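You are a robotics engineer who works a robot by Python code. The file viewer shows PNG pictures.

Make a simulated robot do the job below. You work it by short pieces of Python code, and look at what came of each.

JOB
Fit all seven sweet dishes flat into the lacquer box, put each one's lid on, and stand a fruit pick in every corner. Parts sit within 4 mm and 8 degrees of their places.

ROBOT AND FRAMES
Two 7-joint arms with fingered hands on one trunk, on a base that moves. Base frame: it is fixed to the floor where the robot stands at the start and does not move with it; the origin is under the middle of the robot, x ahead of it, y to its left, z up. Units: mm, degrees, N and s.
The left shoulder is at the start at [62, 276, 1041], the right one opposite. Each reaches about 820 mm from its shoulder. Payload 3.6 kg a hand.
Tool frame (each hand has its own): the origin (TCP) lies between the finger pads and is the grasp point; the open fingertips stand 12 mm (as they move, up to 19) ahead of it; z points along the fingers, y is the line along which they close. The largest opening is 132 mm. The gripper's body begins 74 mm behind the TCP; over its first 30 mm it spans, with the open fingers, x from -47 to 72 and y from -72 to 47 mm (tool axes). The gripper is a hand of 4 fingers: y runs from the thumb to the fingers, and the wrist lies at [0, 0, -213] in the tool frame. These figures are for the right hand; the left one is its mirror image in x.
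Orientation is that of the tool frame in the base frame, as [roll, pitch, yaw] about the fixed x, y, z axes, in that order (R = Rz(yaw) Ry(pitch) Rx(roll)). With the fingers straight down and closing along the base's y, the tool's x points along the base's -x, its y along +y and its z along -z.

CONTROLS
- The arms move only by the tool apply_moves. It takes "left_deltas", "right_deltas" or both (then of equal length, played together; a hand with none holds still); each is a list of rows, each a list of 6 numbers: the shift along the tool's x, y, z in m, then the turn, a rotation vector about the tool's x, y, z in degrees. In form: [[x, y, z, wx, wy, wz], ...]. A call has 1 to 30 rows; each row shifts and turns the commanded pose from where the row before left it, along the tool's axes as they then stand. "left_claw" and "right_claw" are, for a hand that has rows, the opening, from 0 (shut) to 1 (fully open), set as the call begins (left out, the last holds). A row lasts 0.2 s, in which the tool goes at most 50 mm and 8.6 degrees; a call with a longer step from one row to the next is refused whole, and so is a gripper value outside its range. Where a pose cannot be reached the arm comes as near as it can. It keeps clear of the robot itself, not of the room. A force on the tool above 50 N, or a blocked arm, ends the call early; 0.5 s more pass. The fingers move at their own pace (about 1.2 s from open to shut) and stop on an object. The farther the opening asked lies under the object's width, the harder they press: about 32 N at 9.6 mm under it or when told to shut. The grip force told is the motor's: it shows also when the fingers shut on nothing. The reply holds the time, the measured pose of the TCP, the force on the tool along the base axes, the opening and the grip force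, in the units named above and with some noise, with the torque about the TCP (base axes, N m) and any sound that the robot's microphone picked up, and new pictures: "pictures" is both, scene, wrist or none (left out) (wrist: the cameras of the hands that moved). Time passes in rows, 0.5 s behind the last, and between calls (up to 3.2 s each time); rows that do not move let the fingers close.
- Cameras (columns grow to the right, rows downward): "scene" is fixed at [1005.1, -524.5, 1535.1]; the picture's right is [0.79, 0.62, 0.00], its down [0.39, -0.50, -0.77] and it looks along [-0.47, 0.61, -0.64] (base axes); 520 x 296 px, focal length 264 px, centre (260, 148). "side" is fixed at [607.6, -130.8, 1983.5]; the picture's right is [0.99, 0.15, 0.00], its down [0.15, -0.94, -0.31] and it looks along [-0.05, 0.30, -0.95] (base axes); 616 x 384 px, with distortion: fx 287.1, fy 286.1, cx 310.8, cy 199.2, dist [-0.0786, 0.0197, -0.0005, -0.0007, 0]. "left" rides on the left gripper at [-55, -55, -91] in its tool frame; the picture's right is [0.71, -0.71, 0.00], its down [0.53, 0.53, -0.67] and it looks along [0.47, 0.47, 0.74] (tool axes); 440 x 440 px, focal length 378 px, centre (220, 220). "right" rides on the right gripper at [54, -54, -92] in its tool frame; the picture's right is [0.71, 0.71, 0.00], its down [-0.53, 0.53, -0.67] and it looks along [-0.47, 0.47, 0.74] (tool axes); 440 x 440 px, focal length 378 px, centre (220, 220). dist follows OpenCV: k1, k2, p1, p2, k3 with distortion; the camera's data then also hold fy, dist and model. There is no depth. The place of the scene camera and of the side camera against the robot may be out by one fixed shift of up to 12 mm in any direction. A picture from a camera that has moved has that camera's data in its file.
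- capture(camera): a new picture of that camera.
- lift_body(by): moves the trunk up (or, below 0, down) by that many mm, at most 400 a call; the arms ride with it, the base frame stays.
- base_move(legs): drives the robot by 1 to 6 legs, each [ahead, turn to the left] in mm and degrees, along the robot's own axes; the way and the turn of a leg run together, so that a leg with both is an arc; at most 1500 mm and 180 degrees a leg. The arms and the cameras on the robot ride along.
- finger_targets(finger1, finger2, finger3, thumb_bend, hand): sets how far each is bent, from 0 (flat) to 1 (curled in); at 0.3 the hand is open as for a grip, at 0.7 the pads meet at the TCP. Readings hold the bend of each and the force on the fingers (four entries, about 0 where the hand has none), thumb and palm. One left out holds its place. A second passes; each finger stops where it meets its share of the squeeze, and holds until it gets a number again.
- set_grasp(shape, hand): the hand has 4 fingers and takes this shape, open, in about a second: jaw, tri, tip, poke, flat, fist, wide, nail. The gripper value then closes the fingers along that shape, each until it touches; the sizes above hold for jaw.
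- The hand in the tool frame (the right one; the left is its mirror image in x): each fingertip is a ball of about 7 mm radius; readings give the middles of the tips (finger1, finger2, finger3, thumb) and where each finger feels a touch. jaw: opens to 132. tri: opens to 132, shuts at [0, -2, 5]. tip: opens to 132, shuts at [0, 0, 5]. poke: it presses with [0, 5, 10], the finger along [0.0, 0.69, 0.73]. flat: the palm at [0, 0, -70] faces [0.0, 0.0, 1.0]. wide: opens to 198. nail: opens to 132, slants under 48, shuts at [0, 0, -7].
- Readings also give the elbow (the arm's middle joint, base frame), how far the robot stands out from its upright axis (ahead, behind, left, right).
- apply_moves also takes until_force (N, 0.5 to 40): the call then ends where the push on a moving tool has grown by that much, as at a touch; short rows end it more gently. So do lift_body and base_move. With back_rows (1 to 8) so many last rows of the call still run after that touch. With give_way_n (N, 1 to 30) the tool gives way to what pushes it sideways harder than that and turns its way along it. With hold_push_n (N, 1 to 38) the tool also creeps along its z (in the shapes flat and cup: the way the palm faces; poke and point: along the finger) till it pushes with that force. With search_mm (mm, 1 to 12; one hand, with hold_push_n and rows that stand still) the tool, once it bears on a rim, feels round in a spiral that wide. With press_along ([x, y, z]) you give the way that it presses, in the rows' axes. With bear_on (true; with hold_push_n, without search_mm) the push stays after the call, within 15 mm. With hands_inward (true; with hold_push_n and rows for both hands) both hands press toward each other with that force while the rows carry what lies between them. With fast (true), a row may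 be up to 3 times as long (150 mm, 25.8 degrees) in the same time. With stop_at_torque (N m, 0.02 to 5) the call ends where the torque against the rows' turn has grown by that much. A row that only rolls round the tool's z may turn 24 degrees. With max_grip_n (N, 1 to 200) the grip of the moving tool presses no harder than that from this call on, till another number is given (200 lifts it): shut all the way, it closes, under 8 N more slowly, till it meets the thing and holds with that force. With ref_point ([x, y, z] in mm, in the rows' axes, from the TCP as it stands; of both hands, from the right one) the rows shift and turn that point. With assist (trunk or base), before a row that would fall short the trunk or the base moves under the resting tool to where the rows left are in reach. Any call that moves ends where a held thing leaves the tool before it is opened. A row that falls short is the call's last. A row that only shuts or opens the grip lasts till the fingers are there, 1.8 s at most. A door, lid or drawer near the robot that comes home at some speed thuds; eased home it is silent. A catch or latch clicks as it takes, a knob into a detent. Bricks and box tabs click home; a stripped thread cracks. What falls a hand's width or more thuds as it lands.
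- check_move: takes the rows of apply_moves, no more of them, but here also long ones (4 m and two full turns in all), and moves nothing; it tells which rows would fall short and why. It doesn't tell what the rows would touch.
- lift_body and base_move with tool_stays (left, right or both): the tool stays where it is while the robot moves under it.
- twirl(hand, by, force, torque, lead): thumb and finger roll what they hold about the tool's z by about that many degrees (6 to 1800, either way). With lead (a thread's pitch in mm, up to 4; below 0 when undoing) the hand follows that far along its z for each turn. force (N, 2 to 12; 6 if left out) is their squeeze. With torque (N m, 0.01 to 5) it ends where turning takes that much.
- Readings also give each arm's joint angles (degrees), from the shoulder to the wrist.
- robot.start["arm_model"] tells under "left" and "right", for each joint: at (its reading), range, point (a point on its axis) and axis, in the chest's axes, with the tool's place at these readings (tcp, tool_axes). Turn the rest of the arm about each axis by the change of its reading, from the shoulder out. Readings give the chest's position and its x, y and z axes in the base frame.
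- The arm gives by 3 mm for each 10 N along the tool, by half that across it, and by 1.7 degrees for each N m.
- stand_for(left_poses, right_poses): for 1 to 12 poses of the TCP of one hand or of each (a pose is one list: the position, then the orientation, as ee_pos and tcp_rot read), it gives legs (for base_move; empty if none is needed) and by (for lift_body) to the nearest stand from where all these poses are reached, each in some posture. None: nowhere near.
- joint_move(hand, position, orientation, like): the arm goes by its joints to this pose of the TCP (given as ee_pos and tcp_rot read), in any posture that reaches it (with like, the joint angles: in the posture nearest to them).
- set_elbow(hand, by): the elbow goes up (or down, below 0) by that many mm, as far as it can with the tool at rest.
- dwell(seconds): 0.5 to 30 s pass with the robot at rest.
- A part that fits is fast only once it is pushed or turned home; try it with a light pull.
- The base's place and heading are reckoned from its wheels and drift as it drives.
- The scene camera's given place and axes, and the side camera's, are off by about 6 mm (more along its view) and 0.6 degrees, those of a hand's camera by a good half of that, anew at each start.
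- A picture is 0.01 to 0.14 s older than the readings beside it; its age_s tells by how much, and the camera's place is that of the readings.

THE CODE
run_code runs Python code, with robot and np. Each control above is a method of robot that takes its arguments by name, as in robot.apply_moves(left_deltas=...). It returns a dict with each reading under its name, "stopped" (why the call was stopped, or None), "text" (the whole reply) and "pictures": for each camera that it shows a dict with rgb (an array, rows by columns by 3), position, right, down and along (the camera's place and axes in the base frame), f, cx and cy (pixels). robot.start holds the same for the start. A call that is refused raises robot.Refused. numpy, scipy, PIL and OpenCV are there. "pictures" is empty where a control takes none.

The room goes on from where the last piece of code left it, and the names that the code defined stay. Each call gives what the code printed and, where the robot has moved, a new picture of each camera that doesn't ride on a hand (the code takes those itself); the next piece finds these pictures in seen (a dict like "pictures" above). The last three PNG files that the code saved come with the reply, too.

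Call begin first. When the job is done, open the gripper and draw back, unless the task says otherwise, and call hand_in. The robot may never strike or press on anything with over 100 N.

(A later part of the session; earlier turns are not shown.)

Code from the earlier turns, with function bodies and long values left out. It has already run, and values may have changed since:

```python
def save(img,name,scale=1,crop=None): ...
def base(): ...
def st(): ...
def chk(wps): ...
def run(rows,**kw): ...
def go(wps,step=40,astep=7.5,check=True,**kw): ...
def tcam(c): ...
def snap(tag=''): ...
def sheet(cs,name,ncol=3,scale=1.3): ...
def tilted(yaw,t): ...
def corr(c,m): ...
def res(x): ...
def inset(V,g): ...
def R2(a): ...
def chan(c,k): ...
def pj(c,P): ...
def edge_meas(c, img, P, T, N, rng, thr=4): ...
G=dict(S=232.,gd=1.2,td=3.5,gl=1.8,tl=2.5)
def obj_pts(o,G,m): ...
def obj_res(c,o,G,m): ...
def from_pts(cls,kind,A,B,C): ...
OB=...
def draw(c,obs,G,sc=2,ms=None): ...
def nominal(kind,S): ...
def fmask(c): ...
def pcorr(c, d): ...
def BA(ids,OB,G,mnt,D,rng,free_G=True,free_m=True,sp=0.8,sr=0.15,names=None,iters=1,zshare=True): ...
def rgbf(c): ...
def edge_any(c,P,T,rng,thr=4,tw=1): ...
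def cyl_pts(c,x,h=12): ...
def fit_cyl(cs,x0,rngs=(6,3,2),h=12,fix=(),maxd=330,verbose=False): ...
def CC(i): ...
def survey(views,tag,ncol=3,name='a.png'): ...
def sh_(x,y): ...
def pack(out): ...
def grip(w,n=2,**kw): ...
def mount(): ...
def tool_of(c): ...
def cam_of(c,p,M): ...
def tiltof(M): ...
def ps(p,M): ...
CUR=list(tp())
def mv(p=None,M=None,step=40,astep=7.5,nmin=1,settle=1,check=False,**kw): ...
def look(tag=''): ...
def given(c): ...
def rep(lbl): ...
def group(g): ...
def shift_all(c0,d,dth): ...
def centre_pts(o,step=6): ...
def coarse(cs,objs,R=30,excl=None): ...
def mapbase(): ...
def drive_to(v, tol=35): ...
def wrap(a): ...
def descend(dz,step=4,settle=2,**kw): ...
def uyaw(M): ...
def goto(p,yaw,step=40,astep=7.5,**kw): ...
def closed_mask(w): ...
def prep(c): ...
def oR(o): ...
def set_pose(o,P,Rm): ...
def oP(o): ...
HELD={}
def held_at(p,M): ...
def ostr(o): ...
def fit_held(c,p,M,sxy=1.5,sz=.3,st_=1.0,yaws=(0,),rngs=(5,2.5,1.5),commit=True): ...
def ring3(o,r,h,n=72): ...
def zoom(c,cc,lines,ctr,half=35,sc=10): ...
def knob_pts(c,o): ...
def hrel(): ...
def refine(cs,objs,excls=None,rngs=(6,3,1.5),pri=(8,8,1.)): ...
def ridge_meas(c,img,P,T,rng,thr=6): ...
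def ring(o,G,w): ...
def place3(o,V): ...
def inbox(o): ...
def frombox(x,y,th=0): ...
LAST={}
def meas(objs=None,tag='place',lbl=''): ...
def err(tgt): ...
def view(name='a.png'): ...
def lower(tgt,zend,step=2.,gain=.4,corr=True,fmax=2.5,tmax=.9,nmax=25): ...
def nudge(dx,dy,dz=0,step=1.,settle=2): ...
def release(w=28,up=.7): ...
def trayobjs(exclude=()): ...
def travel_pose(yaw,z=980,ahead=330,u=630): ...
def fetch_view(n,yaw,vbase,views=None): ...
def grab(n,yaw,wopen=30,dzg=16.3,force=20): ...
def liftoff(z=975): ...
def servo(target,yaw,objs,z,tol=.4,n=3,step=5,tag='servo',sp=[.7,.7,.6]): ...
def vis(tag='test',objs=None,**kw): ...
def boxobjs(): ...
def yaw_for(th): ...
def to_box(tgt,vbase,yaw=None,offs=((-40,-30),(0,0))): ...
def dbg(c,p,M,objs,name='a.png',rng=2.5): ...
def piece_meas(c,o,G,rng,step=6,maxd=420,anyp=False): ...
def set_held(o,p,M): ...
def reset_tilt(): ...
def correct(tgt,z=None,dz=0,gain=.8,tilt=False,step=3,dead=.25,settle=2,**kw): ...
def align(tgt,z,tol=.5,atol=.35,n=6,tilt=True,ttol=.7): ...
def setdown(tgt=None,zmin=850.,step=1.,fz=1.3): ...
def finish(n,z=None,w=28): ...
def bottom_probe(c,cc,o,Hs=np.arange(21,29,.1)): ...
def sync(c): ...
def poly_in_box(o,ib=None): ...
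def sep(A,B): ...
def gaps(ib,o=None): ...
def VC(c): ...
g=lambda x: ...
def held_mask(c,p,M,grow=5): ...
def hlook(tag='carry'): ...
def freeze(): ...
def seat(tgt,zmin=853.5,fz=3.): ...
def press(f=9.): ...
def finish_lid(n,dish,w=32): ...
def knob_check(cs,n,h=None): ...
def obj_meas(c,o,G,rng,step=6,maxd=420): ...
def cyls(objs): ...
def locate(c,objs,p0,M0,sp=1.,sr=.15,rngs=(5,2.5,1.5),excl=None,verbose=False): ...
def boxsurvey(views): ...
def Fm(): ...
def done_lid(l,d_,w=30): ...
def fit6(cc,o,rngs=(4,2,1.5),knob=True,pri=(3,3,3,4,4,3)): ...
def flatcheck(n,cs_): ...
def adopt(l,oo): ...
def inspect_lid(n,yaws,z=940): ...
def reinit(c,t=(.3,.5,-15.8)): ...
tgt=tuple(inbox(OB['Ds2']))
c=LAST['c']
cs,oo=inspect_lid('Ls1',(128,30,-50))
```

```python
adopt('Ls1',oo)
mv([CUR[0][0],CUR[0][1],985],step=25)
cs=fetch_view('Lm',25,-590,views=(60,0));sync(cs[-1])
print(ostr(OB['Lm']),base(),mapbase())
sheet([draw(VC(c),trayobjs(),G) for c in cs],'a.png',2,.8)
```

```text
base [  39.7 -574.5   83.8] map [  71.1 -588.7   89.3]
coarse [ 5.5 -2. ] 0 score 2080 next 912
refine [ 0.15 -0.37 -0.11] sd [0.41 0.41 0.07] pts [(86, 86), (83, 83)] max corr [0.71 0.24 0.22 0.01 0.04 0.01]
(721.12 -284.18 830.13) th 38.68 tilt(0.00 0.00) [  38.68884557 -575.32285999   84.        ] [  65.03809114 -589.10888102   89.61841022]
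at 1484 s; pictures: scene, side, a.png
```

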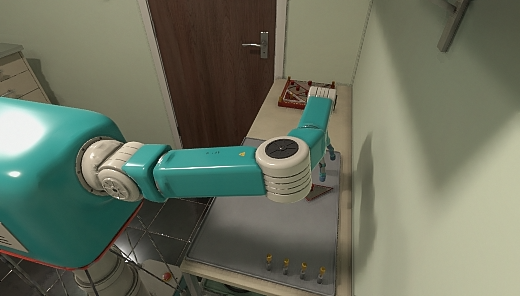

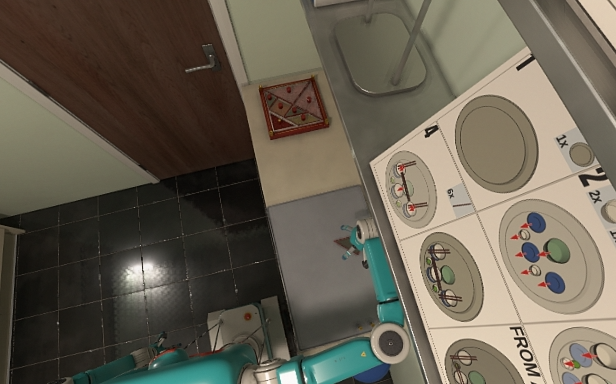

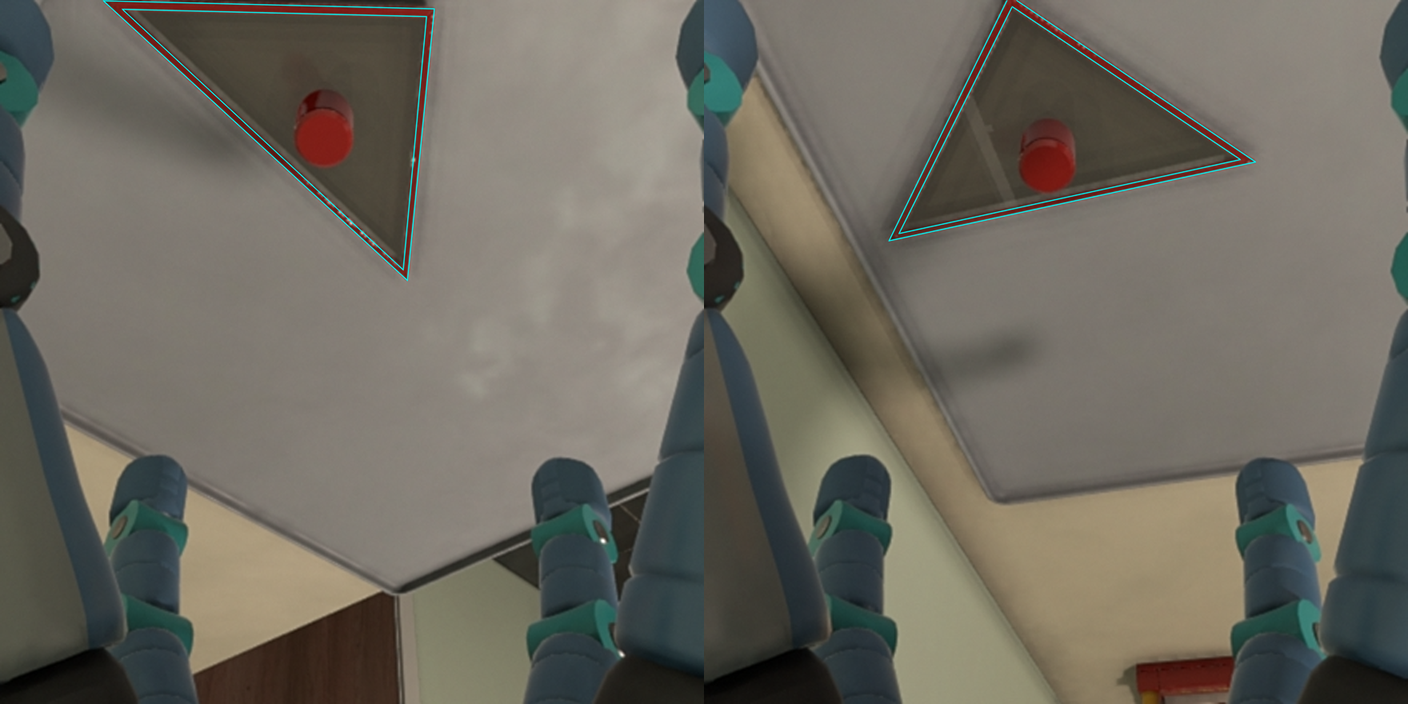

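```python
c1,p,M=grab('Lm',25,wopen=38,dzg=16.3,force=16)
c=liftoff();sync(c)
sheet([draw(cam_of(c1,p,M),[held_at(p,M)],G),draw(cam_of(c,*given(c)),[held_at(*given(c))],G)],'a.png',2,.8)
```

```text
servo 628 [ 720.11 -284.02  874.9 ] yaw 24.70 tilt [-0.23  0.02] err [ 1.01 -0.16 -0.47] n 38 [0.07 0.08 0.19]
  servo 629 [ 720.16 -284.71  847.85] yaw 24.69 tilt [-0.2   0.02] err [ 0.37  1.35 -1.42] n 24 [0.07 0.07 0.17]
  servo 630 [ 720.98 -283.82  846.32] yaw 24.62 tilt [-0.3   0.05] err [-0.46  0.47  0.11] n 24 [0.07 0.07 0.16]
t 1492.5 p [ 721.2 -283.4  846. ] yaw 24.5 tilt [-0.2  0. ] F [-0.2 -0.5 -0.1] w 37.0 g 0.1 q [ 12  82 -17  78  84 -81 -37] elb [ 633. -554. 1107.] stop None
grip 15.8 [10.1, 11.2, 10.4, 0.0, 10.5, 0.0] [[14.1, 0.0, 5.1], [-0.1, 12.9, 5.0], [-14.1, 0.0, 4.9], [0.2, -14.3, 5.7]]
(721.07 -283.56 830.37) th 36.51 tilt(0.20 0.21) (np.int64(65), 75, np.float64(0.06)) (0.24 0.27 -15.95) th 11.89 tilt(0.52 -0.06)
lifted (0.25 0.22 -15.88) th 11.87 tilt(0.63 0.09) (np.int64(67), 74, np.float64(0.05)) [-1.4  0.1  0.3]
up (0.22 0.18 -15.78) th 11.75 tilt(0.53 0.15) (np.int64(67), 76, np.float64(0.04)) [0.3 0.5 0.2]
at 1500 s; pictures: scene, side, a.png
```

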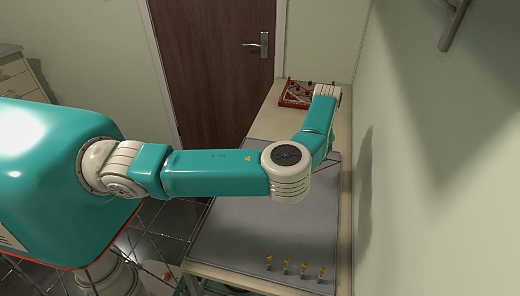

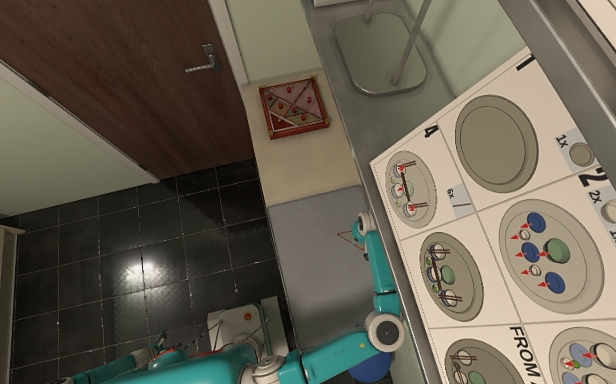

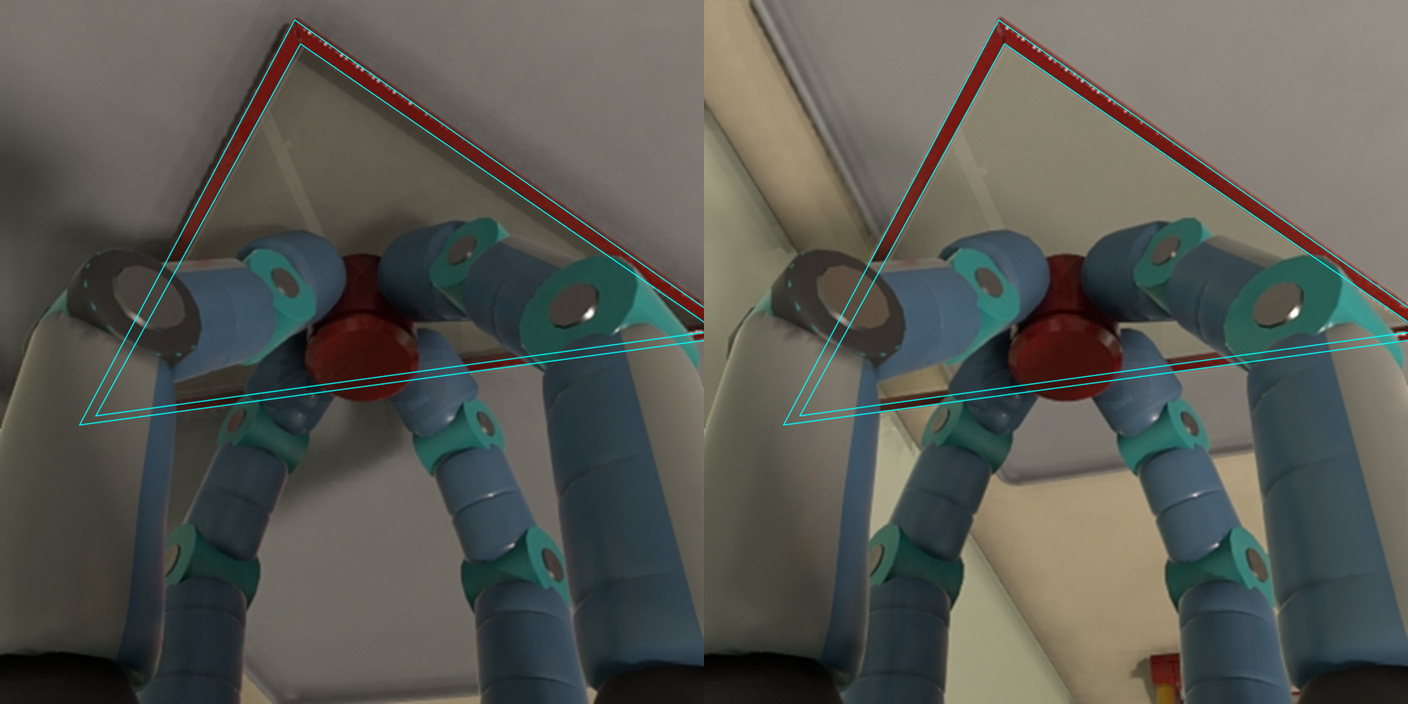

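```python
tgt=tuple(inbox(OB['Dm']));print(tgt,yaw_for(tgt[2]))
freeze()
cs=to_box(tgt,20,offs=((50,50),(15,15)));sync(cs[-1])
P0=CUR[0].copy()
mv(P0+[-50,-90,0],step=20);HELD.pop('ref')
for k in range(3): c=hlook();print(hrel(),c['hq'])
freeze()
mv(P0,step=20);meas()
sheet([draw(cam_of(c,*given(c)),[held_at(*given(c))],G),draw(cam_of(LAST['c'],*LAST['c']['vis']),LAST['objs']+[LAST['oh']],G)],'a.png',2,1)
```

```text
(np.float64(-77.29644057169946), np.float64(-77.65650143343838), np.float64(-0.02825130029887646)) -18.315189350152366
turned (0.20 0.22 -15.73) th 11.67 tilt(0.50 0.16) (np.int64(55), 64, np.float64(0.06))
t 1504.4 p [ 629.6 -256.   975.2] yaw -18.0 tilt [0.  0.1] F [ 0.2  0.5 -0.6] w 15.9 g 11.1 q [ 21  90 -14  97  92 -95  25] elb [ 635. -546. 1164.] stop None
base [106.3  13.9  83.2] map [74.6  3.9 88.8]
(0.21 0.29 -15.73) th 11.61 tilt(0.48 0.16) (np.int64(49), 62, np.float64(0.16))
coarse [1.5 0. ] 0 score 2680 next 1060
refine [ 0.03 -0.34 -0.25] sd [0.39 0.4  0.06] pts [(111, 111), (223, 241)] max corr [0.34 0.96 0.23 0.06 0.07 0.01]
t 1512.4 p [634.  339.5 945.7] yaw -18.3 tilt [-0.  -0.1] F [-0.5  0.3 -1.1] w 16.2 g 10.7 q [ 25  83 -18 106  87 -96  37] elb [ 697.   57. 1133.] stop None
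(0.24 0.20 -15.75) th 11.25 tilt(-0.58 0.26) (np.int64(63), 73, np.float64(0.06))
(0.21 0.17 -15.66) th 11.21 tilt(-0.75 0.30) (np.int64(65), 73, np.float64(0.06))
(0.19 0.16 -15.62) th 11.21 tilt(-0.78 0.32) (np.int64(64), 73, np.float64(0.06))
#640 box(-65.97 -60.38) th -0.29 z 928.78 tilt(-0.91 0.58) | n 250 sd [0.07 0.11 0.09 0.03] hq (55, 63)| hz 15.59 F [-1.1 -0.1 -1.1]
at 1516 s; pictures: scene, side, b.png, a.png
```

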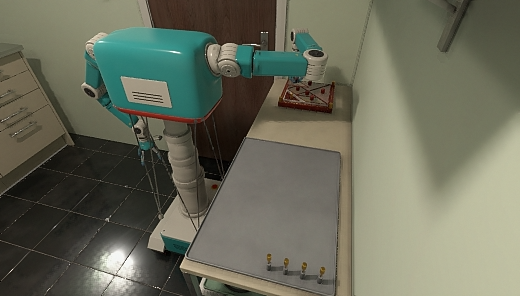

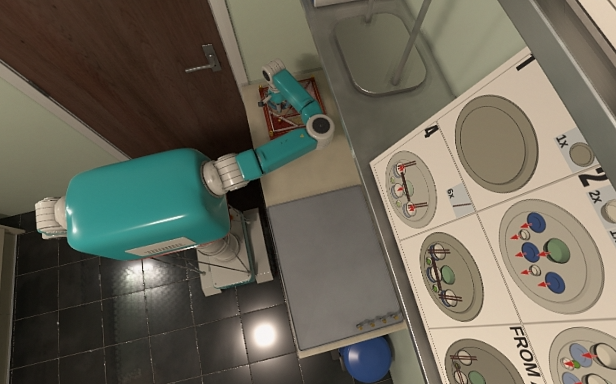

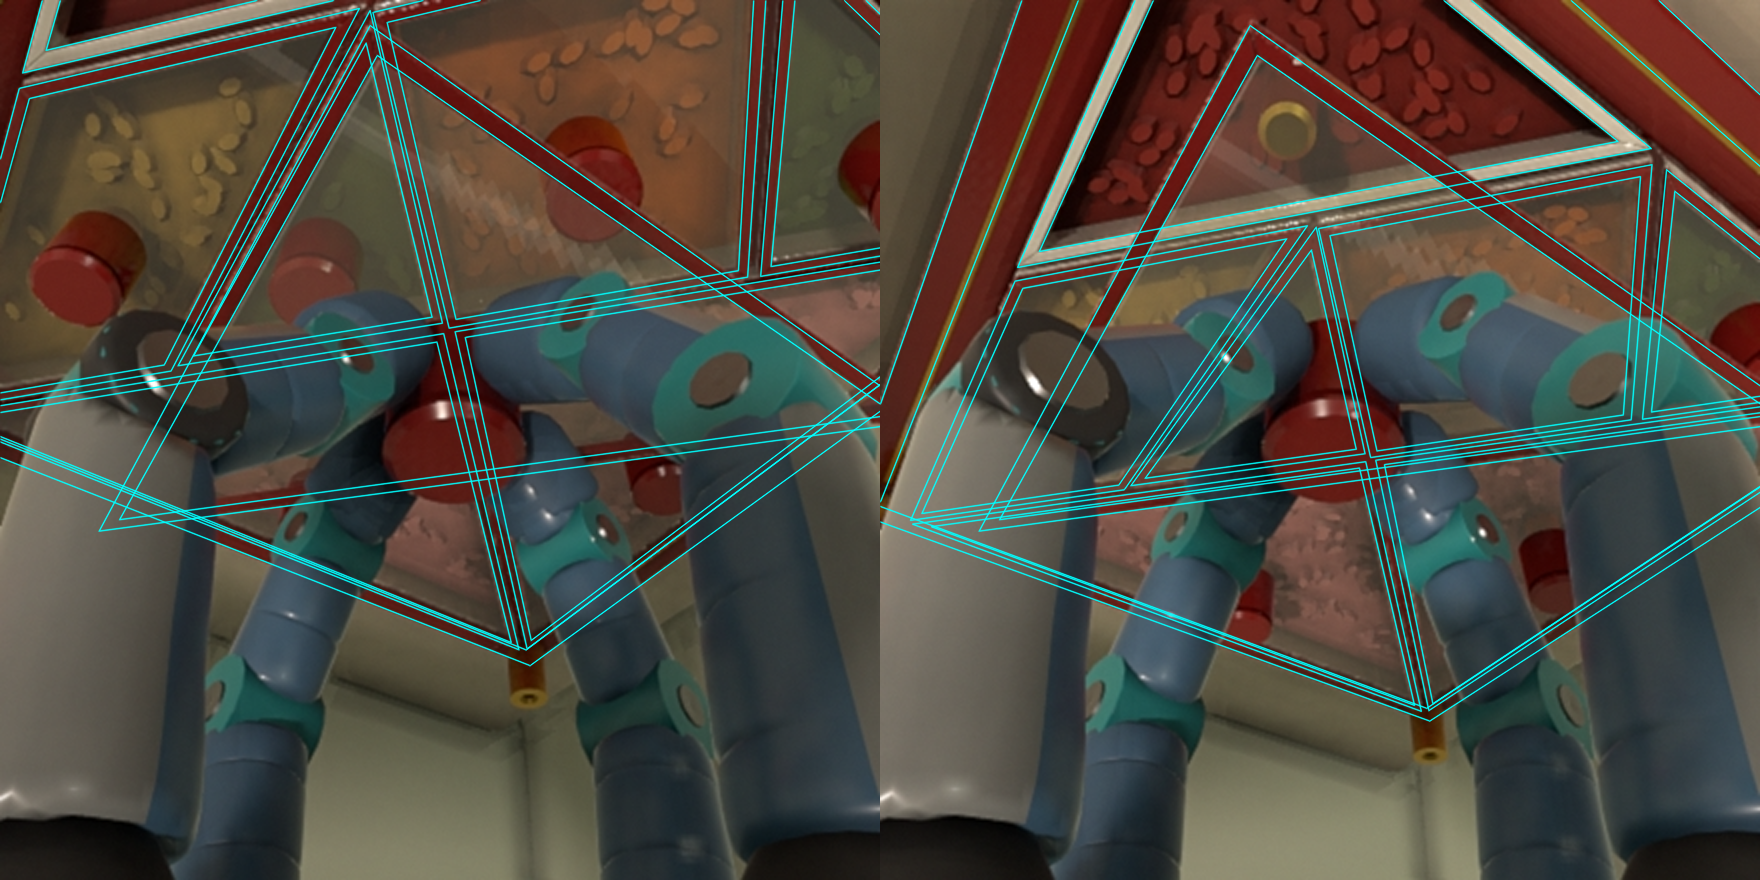

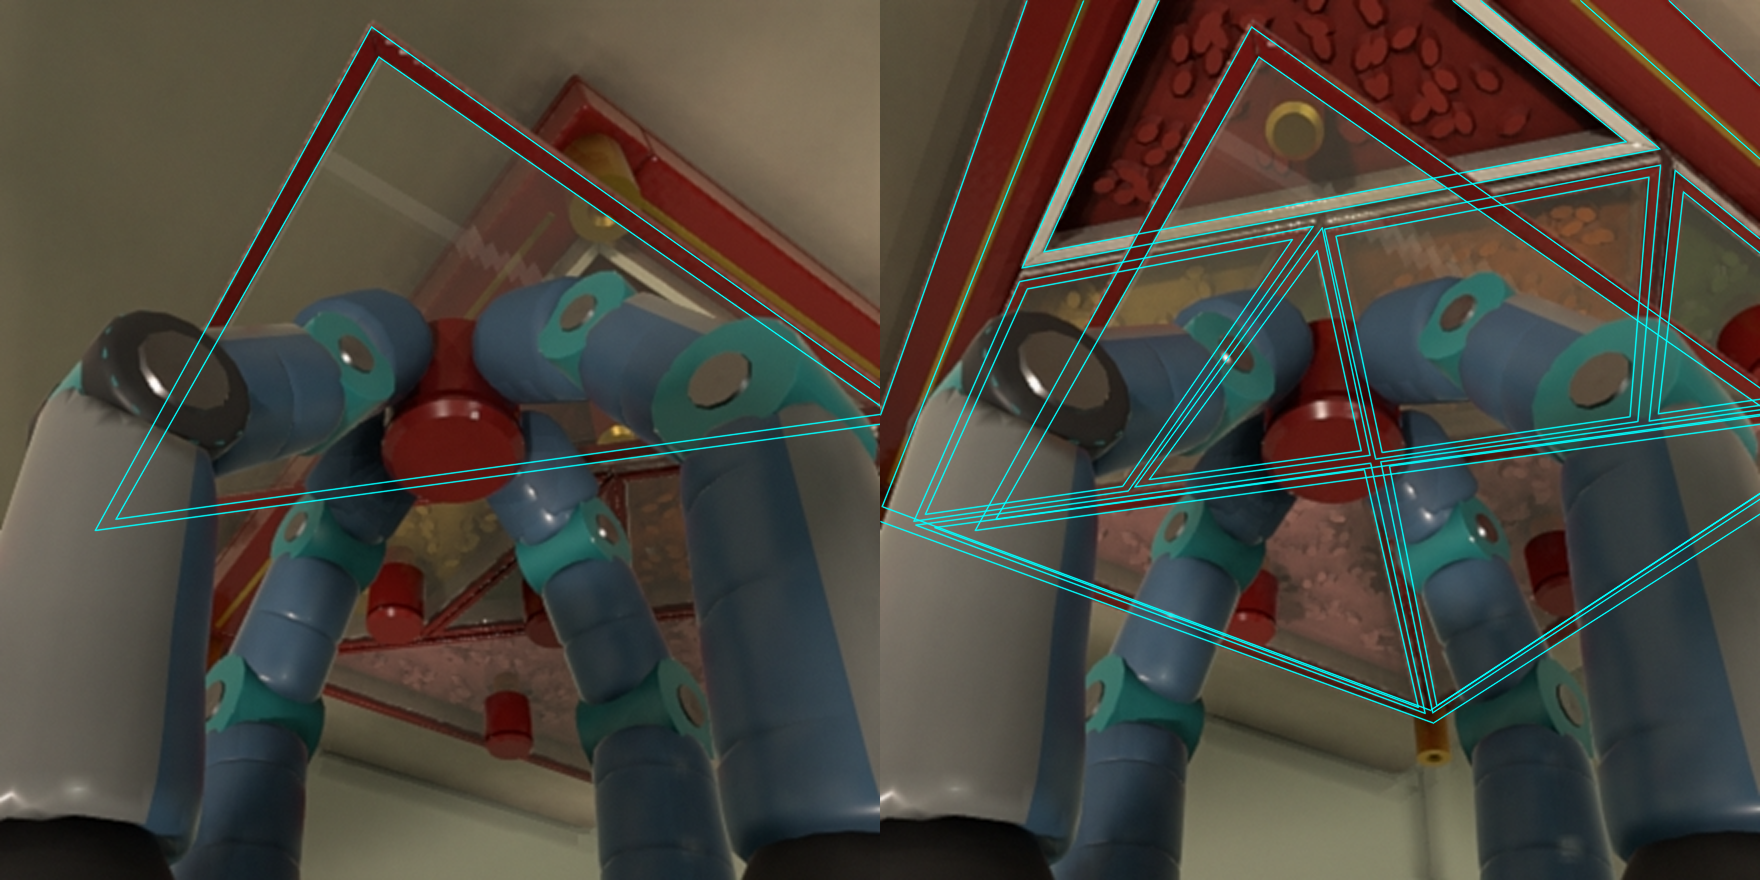

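```python
mv(P0+[-10,-190,0],step=25);HELD.pop('ref')
for k in range(3): c=hlook();print(hrel(),c['hq'])
freeze()
mv(P0,step=25);meas()
print(align(tgt,895,tol=1.2,atol=.6,ttol=.6))
print(align(tgt,883,tol=.6,atol=.35,ttol=.5))
sheet([draw(cam_of(c,*given(c)),[held_at(*given(c))],G),draw(cam_of(LAST['c'],*LAST['c']['vis']),LAST['objs']+[LAST['oh']],G)],'a.png',2,1)
```

```text
(0.13 0.05 -15.68) th 10.74 tilt(-1.28 0.33) (np.int64(72), 76, np.float64(0.05))
(0.14 0.05 -15.68) th 10.73 tilt(-1.33 0.32) (np.int64(70), 76, np.float64(0.05))
(0.14 0.05 -15.68) th 10.74 tilt(-1.32 0.32) (np.int64(71), 76, np.float64(0.06))
#644 box(-64.87 -57.44) th -1.06 z 929.69 tilt(-1.30 0.71) | n 254 sd [0.07 0.11 0.09 0.03] hq (57, 61)| hz 15.69 F [-0.2 -0.2 -0.5]
#645 box(-78.52 -77.81) th -0.74 z 895.09 tilt(-0.26 0.33) | n 171 sd [0.06 0.08 0.15 0.03] hq (54, 62)| hz 15.69 F [-0.1  0.  -0.3]
#646 box(-77.93 -78.19) th -0.16 z 895.25 tilt(-0.26 -0.21) | n 160 sd [0.06 0.08 0.17 0.03] hq (53, 62)| hz 15.68 F [-1.3 -1.3  0. ]
True
#647 box(-76.32 -78.17) th 0.03 z 881.57 tilt(-0.28 -0.11) | n 135 sd [0.05 0.07 0.22 0.03] hq (54, 62)| hz 15.70 F [-0.4  0.4 -1.6]
#648 box(-76.99 -78.47) th -0.01 z 883.60 tilt(-0.19 -0.02) | n 147 sd [0.06 0.08 0.24 0.03] hq (54, 61)| hz 15.69 F [ 0.2 -0.1 -0.1]
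#649 box(-78.15 -78.15) th -0.17 z 884.25 tilt(-0.24 0.02) | n 155 sd [0.05 0.08 0.21 0.03] hq (52, 63)| hz 15.69 F [ 0.1  0.4 -0.3]
#650 box(-76.61 -78.37) th -0.12 z 882.42 tilt(-0.23 -0.09) | n 140 sd [0.05 0.08 0.24 0.03] hq (53, 63)| hz 15.70 F [0.6 0.6 0.5]
#651 box(-76.68 -77.58) th -0.10 z 882.96 tilt(-0.18 -0.05) | n 138 sd [0.05 0.08 0.24 0.03] hq (54, 63)| hz 15.69 F [ 0.1  0.9 -0.1]
#652 box(-76.67 -77.57) th -0.19 z 882.98 tilt(-0.18 -0.07) | n 136 sd [0.05 0.08 0.24 0.03] hq (53, 62)| hz 15.69 F [-0.4  0.6 -0.1]
False
at 1531 s; pictures: scene, side, a.png
```

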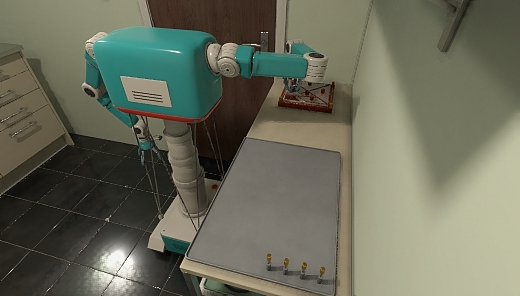

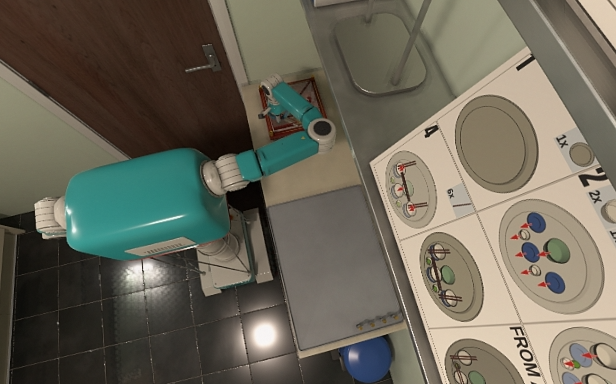

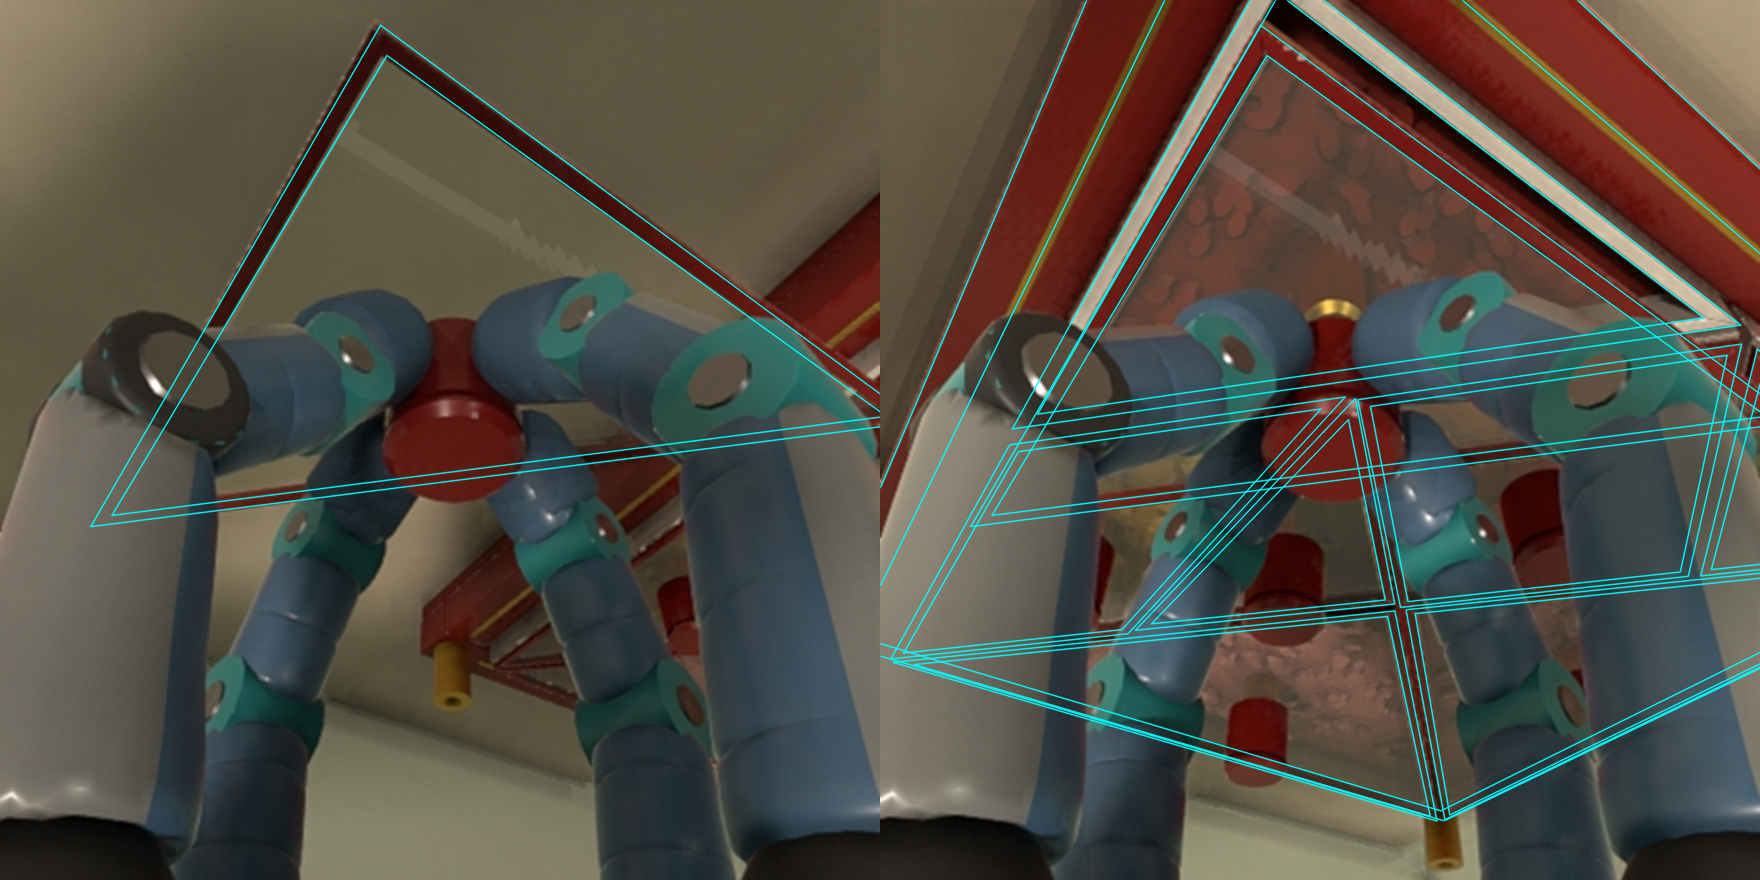

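```python
cc=cam_of(c,*given(c));oh=held_at(*given(c));L=[place3(oh,ring(oh,G,w)) for w in(0,1)];L=[np.vstack([l,l[:1]]) for l in L]
c_=dict(c);c_['rgb']=np.clip(c['rgb']*1.7,0,255).astype(np.uint8)
sheet([zoom(c_,cc,L,ctr,half=30,sc=10) for ctr in((130,250),(310,225),(190,30),(125,135),(350,125),(420,200))],'a.png',3,1)
```

```text
at 1531 s; pictures: a.png
```

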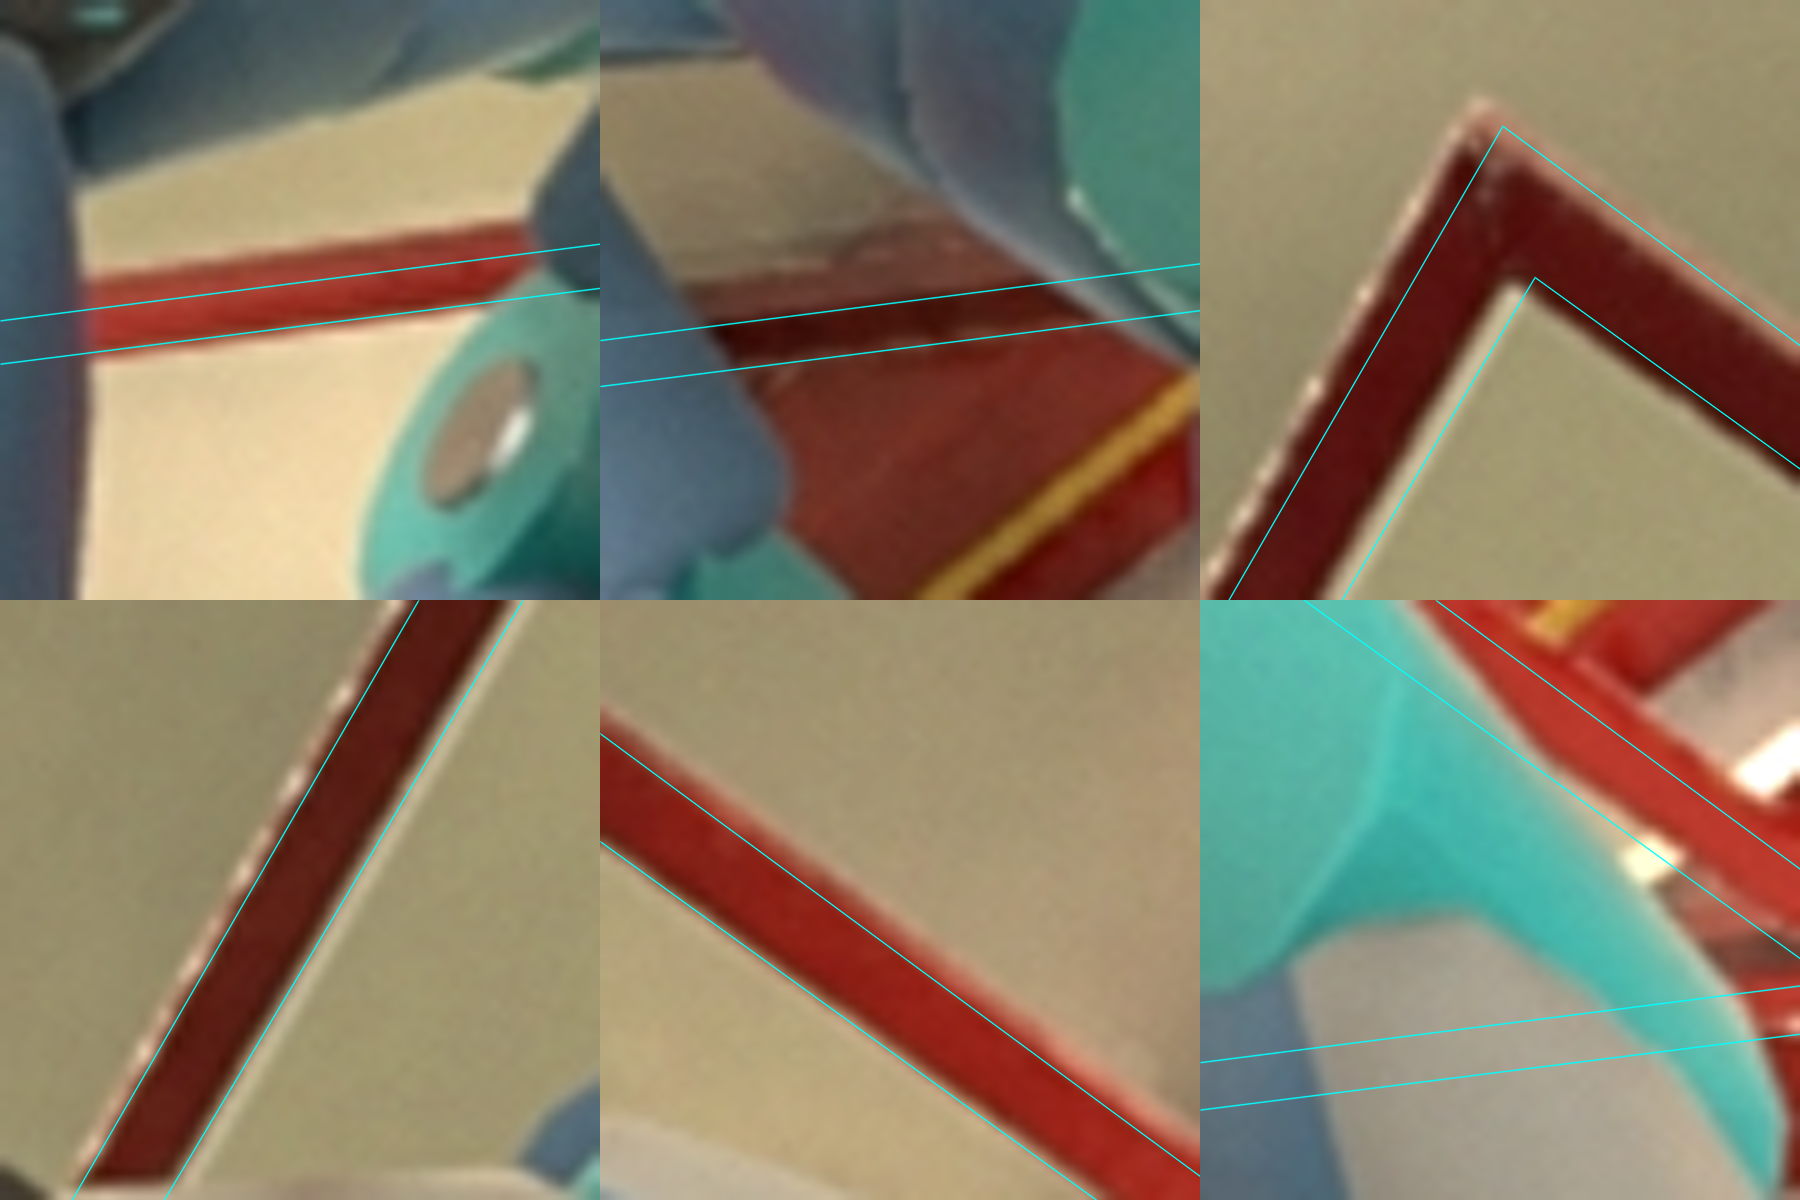

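```python
print(hrel());freeze()
print(lower(tgt,870,step=2.5,tmax=1.3))
print(lower(tgt,861.5,step=3,tmax=1.3))
print(align(tgt,861.5,tol=.45,atol=.25,tilt=False,n=5))
seat(tgt)
c=LAST['c'];save(draw(cam_of(c,*c['vis']),LAST['objs']+[LAST['oh']],G),'a.png',1)
```

```text
(0.06 0.26 -15.69) th 10.17 tilt(-1.20 0.30)
#653 box(-77.08 -76.74) th -0.07 z 879.80 tilt(-0.18 -0.15) | n 133 sd [0.05 0.08 0.24 0.03] hq (54, 62)| hz 15.67 F [0.6 0.5 0.1]
#654 box(-77.63 -77.21) th -0.04 z 876.94 tilt(-0.14 -0.08) | n 130 sd [0.05 0.07 0.23 0.03] hq (56, 62)| hz 15.67 F [-0.7 -0.2 -0.4]
#655 box(-78.23 -77.77) th -0.14 z 874.19 tilt(-0.14 -0.14) | n 127 sd [0.05 0.07 0.26 0.03] hq (53, 61)| hz 15.67 F [-0.6 -0.1  0.8]
#656 box(-77.58 -78.76) th -0.17 z 871.75 tilt(-0.20 -0.17) | n 125 sd [0.05 0.07 0.27 0.03] hq (53, 60)| hz 15.67 F [ 0.1 -0.3 -0.9]
#657 box(-78.08 -78.70) th -0.28 z 870.56 tilt(-0.18 -0.13) | n 131 sd [0.05 0.07 0.26 0.03] hq (49, 60)| hz 15.68 F [ 0.3  1.6 -0.8]
depth
#658 box(-77.18 -77.73) th -0.20 z 866.38 tilt(-0.13 -0.13) | n 125 sd [0.04 0.07 0.27 0.03] hq (53, 62)| hz 15.67 F [-0.1 -0.8  0. ]
#659 box(-76.53 -77.96) th -0.16 z 862.52 tilt(-0.19 -0.20) | n 139 sd [0.04 0.06 0.2  0.03] hq (53, 62)| hz 15.68 F [ 0.7  0.4 -0.1]
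#660 box(-77.74 -77.73) th -0.14 z 861.37 tilt(-0.15 -0.12) | n 127 sd [0.04 0.07 0.26 0.03] hq (53, 60)| hz 15.68 F [-0.2 -0.5 -0.4]
depth
#661 box(-77.75 -77.75) th -0.21 z 861.34 tilt(-0.10 -0.16) | n 128 sd [0.04 0.07 0.26 0.03] hq (53, 62)| hz 15.68 F [-0.   1.   0.2]
#662 box(-76.87 -77.12) th -0.22 z 861.94 tilt(-0.21 -0.11) | n 138 sd [0.04 0.07 0.26 0.03] hq (52, 61)| hz 15.68 F [-0.4  0.4 -0.8]
#663 box(-76.84 -77.14) th -0.22 z 861.76 tilt(-0.20 -0.13) | n 141 sd [0.04 0.06 0.24 0.03] hq (53, 60)| hz 15.68 F [-0.8  0.6 -0.1]
#664 box(-77.52 -77.33) th -0.27 z 862.40 tilt(-0.25 -0.15) | n 130 sd [0.04 0.06 0.25 0.03] hq (52, 62)| hz 15.68 F [-0.4  0.3 -0.1]
True
#665 box(-77.19 -77.90) th -0.24 z 861.36 tilt(-0.16 -0.16) | n 130 sd [0.04 0.07 0.26 0.03] hq (53, 61)| hz 15.68 F [-0.7 -0.9 -0.3]
#666 box(-77.21 -77.41) th -0.26 z 860.77 tilt(-0.15 -0.09) | n 131 sd [0.04 0.07 0.26 0.03] hq (52, 61)| hz 15.68 F [-0.  -0.1  0.2]
#667 box(-77.15 -77.11) th -0.23 z 859.65 tilt(-0.22 -0.17) | n 135 sd [0.04 0.07 0.27 0.03] hq (53, 61)| hz 15.69 F [-0.5  0.1 -0.5]
#668 box(-77.78 -77.88) th -0.15 z 859.05 tilt(-0.23 -0.08) | n 129 sd [0.04 0.07 0.26 0.03] hq (54, 62)| hz 15.67 F [-0.  -0.1  0.1]
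#669 box(-77.51 -77.90) th -0.30 z 857.22 tilt(-0.22 -0.13) | n 122 sd [0.04 0.07 0.28 0.03] hq (51, 62)| hz 15.68 F [ 0.   0.3 -0.3]
#670 box(-77.70 -77.39) th -0.27 z 857.71 tilt(-0.13 -0.26) | n 136 sd [0.04 0.05 0.12 0.02] hq (53, 61)| hz 15.68 F [-0.6 -0.2 -0.4]
#671 box(-77.14 -78.14) th -0.28 z 855.69 tilt(-0.23 -0.09) | n 119 sd [0.04 0.07 0.28 0.03] hq (51, 62)| hz 15.68 F [-0.2 -0.1 -0.5]
#672 box(-77.80 -77.84) th -0.34 z 856.80 tilt(-0.14 -0.24) | n 128 sd [0.04 0.05 0.12 0.03] hq (52, 62)| hz 15.68 F [-0.5  0.  -0.4]
#673 box(-77.60 -78.40) th -0.24 z 856.34 tilt(-0.21 -0.24) | n 126 sd [0.04 0.05 0.12 0.03] hq (53, 60)| hz 15.67 F [0.1 0.4 0.5]
#674 box(-77.47 -78.22) th -0.24 z 855.89 tilt(-0.13 -0.19) | n 120 sd [0.04 0.05 0.12 0.03] hq (48, 55)| hz 15.66 F [-0.  -0.1  2.6]
#675 box(-77.45 -78.16) th -0.23 z 855.80 tilt(-0.14 -0.19) | n 123 sd [0.04 0.05 0.12 0.03] hq (47, 55)| hz 15.66 F [ 0.4 -0.7  4.6]
at 1562 s; pictures: scene, side, a.png
```

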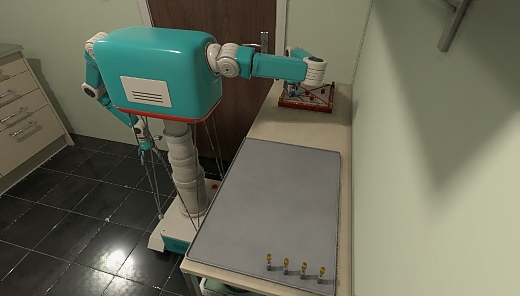

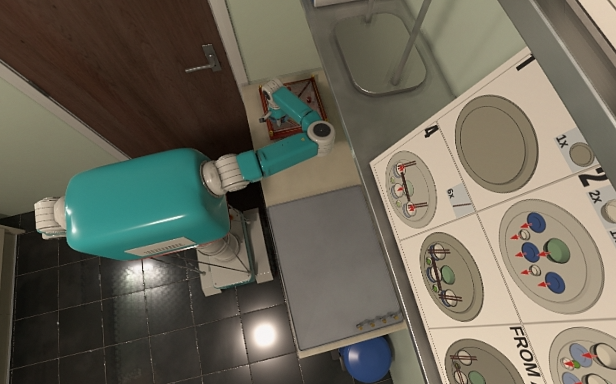

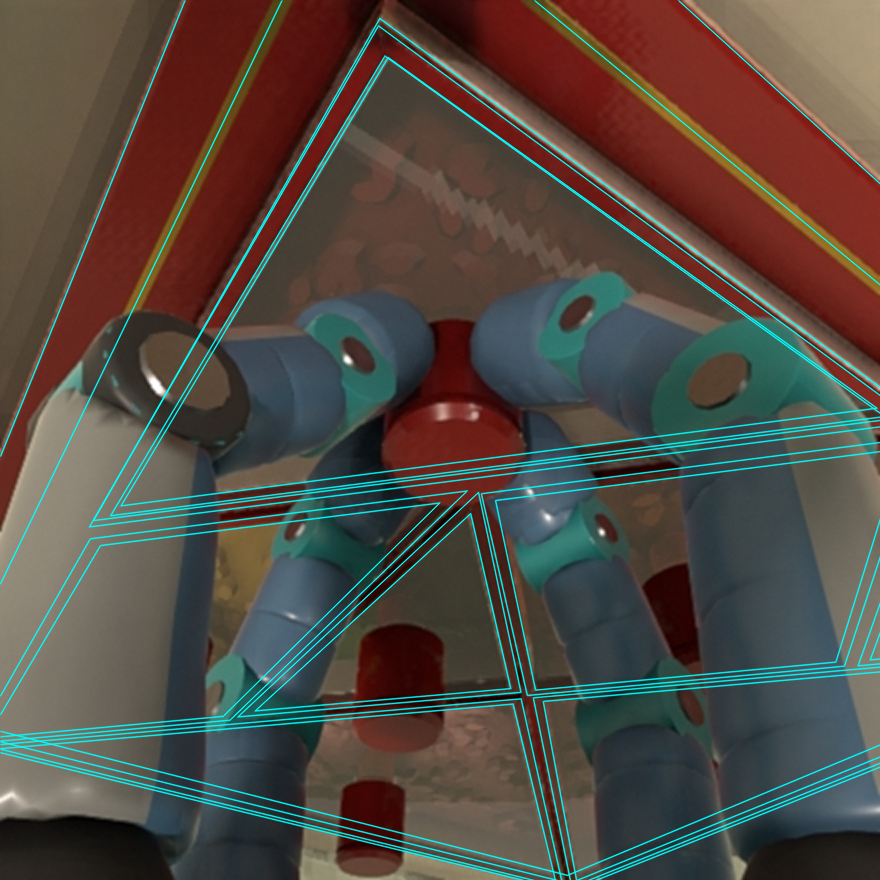

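```python
press()
done_lid('Lm','Dm',30)
cs,oo=inspect_lid('Lm',(-18,70,-100))
```

```text
pressed #676 box(-77.32 -77.91) th -0.22 z 855.18 tilt(-0.02 -0.35) | n 132 sd [0.04 0.05 0.12 0.02] hq (46, 52)| hz 15.66 F [-0.9 -2.3  9.7]
eased #677 box(-77.57 -76.92) th -0.30 z 855.70 tilt(-0.05 -0.31) | n 129 sd [0.04 0.05 0.14 0.03] hq (46, 54)| hz 15.66 F [ 0.1 -0.9  5.1]
released 30.5 [0.0, 0.1, 0.1, 0.0, 2.0, 0.0] [0.5 1.2 2.5]
[-77.56773285 -76.91764611  -0.29767727] [-7.72964406e+01 -7.76565014e+01 -2.82513003e-02]
refine [-0.33 -0.49 -0.15] sd [0.32 0.32 0.05] pts [(391, 395), (247, 247), (239, 239)] max corr [0.63 0.95 0.71 0.07 0.1  0.05]
Lm (621.49 322.05 855.33) th -7.24 tilt(-1.35 -0.55) d [-0.08  0.28 -0.87 -1.36 -0.57 -0.28] sd [0.11 0.06 0.36 0.64 0.75 0.1 ] (186, 197) corner z [855.7  857.11 853.21]
at 1584 s; pictures: scene, side, a.png
```

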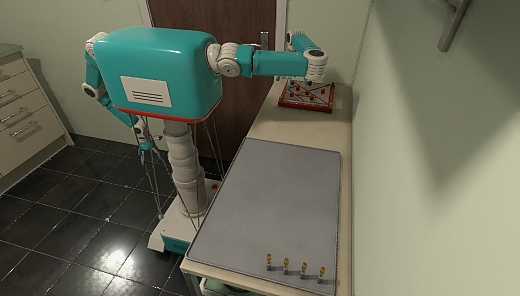

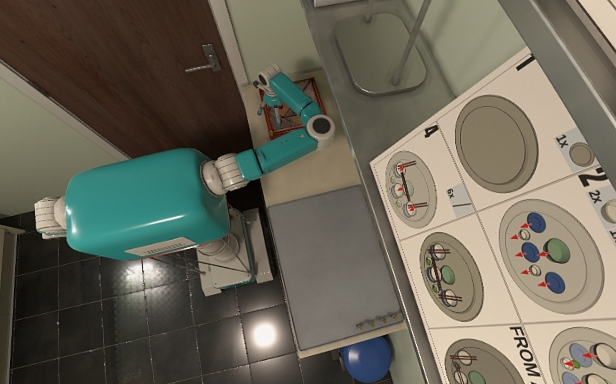

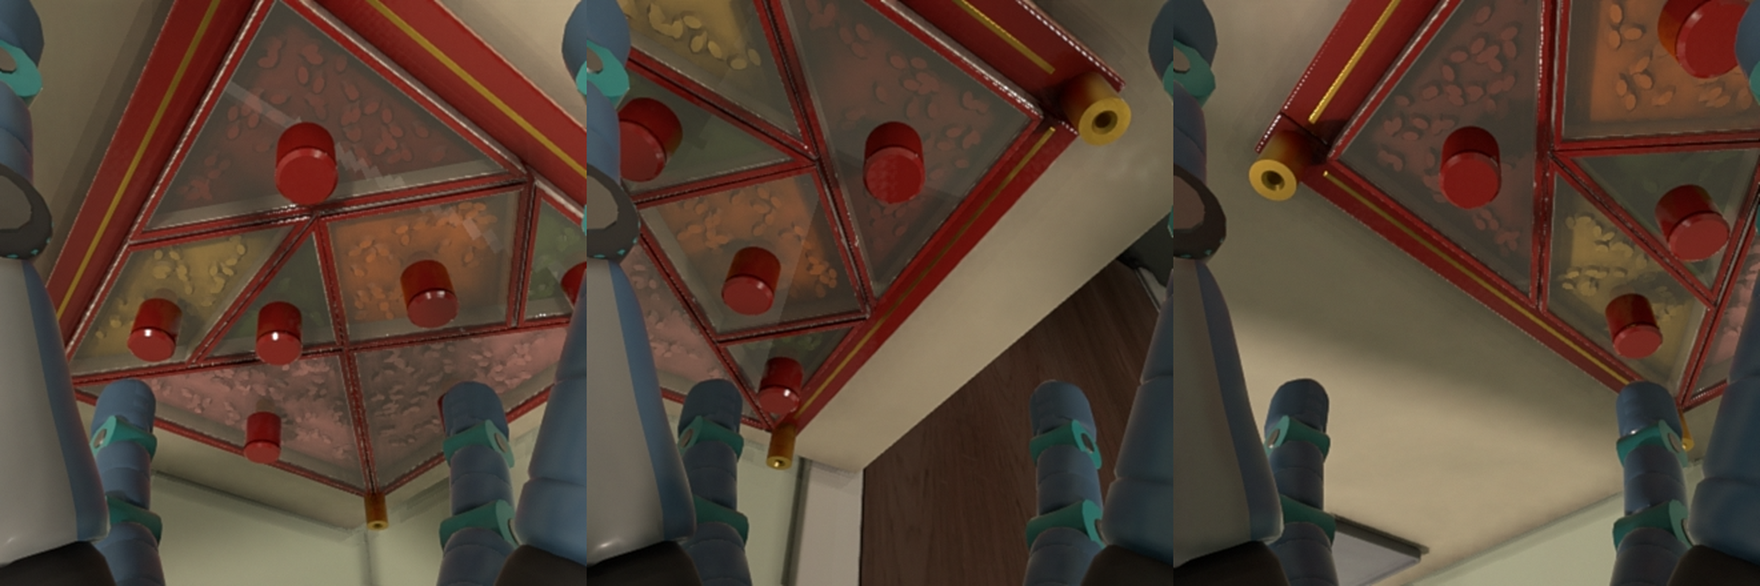

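```python
cs0=cs
cs,oo=inspect_lid('Lm',(-55,20,115,165),z=945)
for c in cs0: c['vis']=locate(c,[x for x in boxobjs() if x['name']!='Lm'],*c['vis'],sp=1.,sr=.07,rngs=(3,2,1.5))[:2]
oo=flatcheck('Lm',cs+cs0)
```

```text
refine [-1.25  0.08  0.09] sd [0.3  0.28 0.04] pts [(293, 303), (349, 361), (150, 153), (112, 116)] max corr [0.47 0.9  0.25 0.06 0.09 0.06]
Lm (620.10 322.14 856.22) th -7.02 tilt(0.11 -0.25) d [-0.22  0.29  0.02  0.1  -0.26 -0.16] sd [0.05 0.06 0.08 0.24 0.27 0.04] (269, 277) corner z [855.98 856.44 856.25]
Lm (620.06 322.15 856.24) th -7.04 tilt(0.02 -0.08) d [-0.25  0.3   0.04  0.01 -0.09 -0.17] sd [0.04 0.04 0.07 0.19 0.23 0.03] (453, 475) corner z [856.17 856.32 856.23]
at 1594 s; pictures: scene, side, a.png
```

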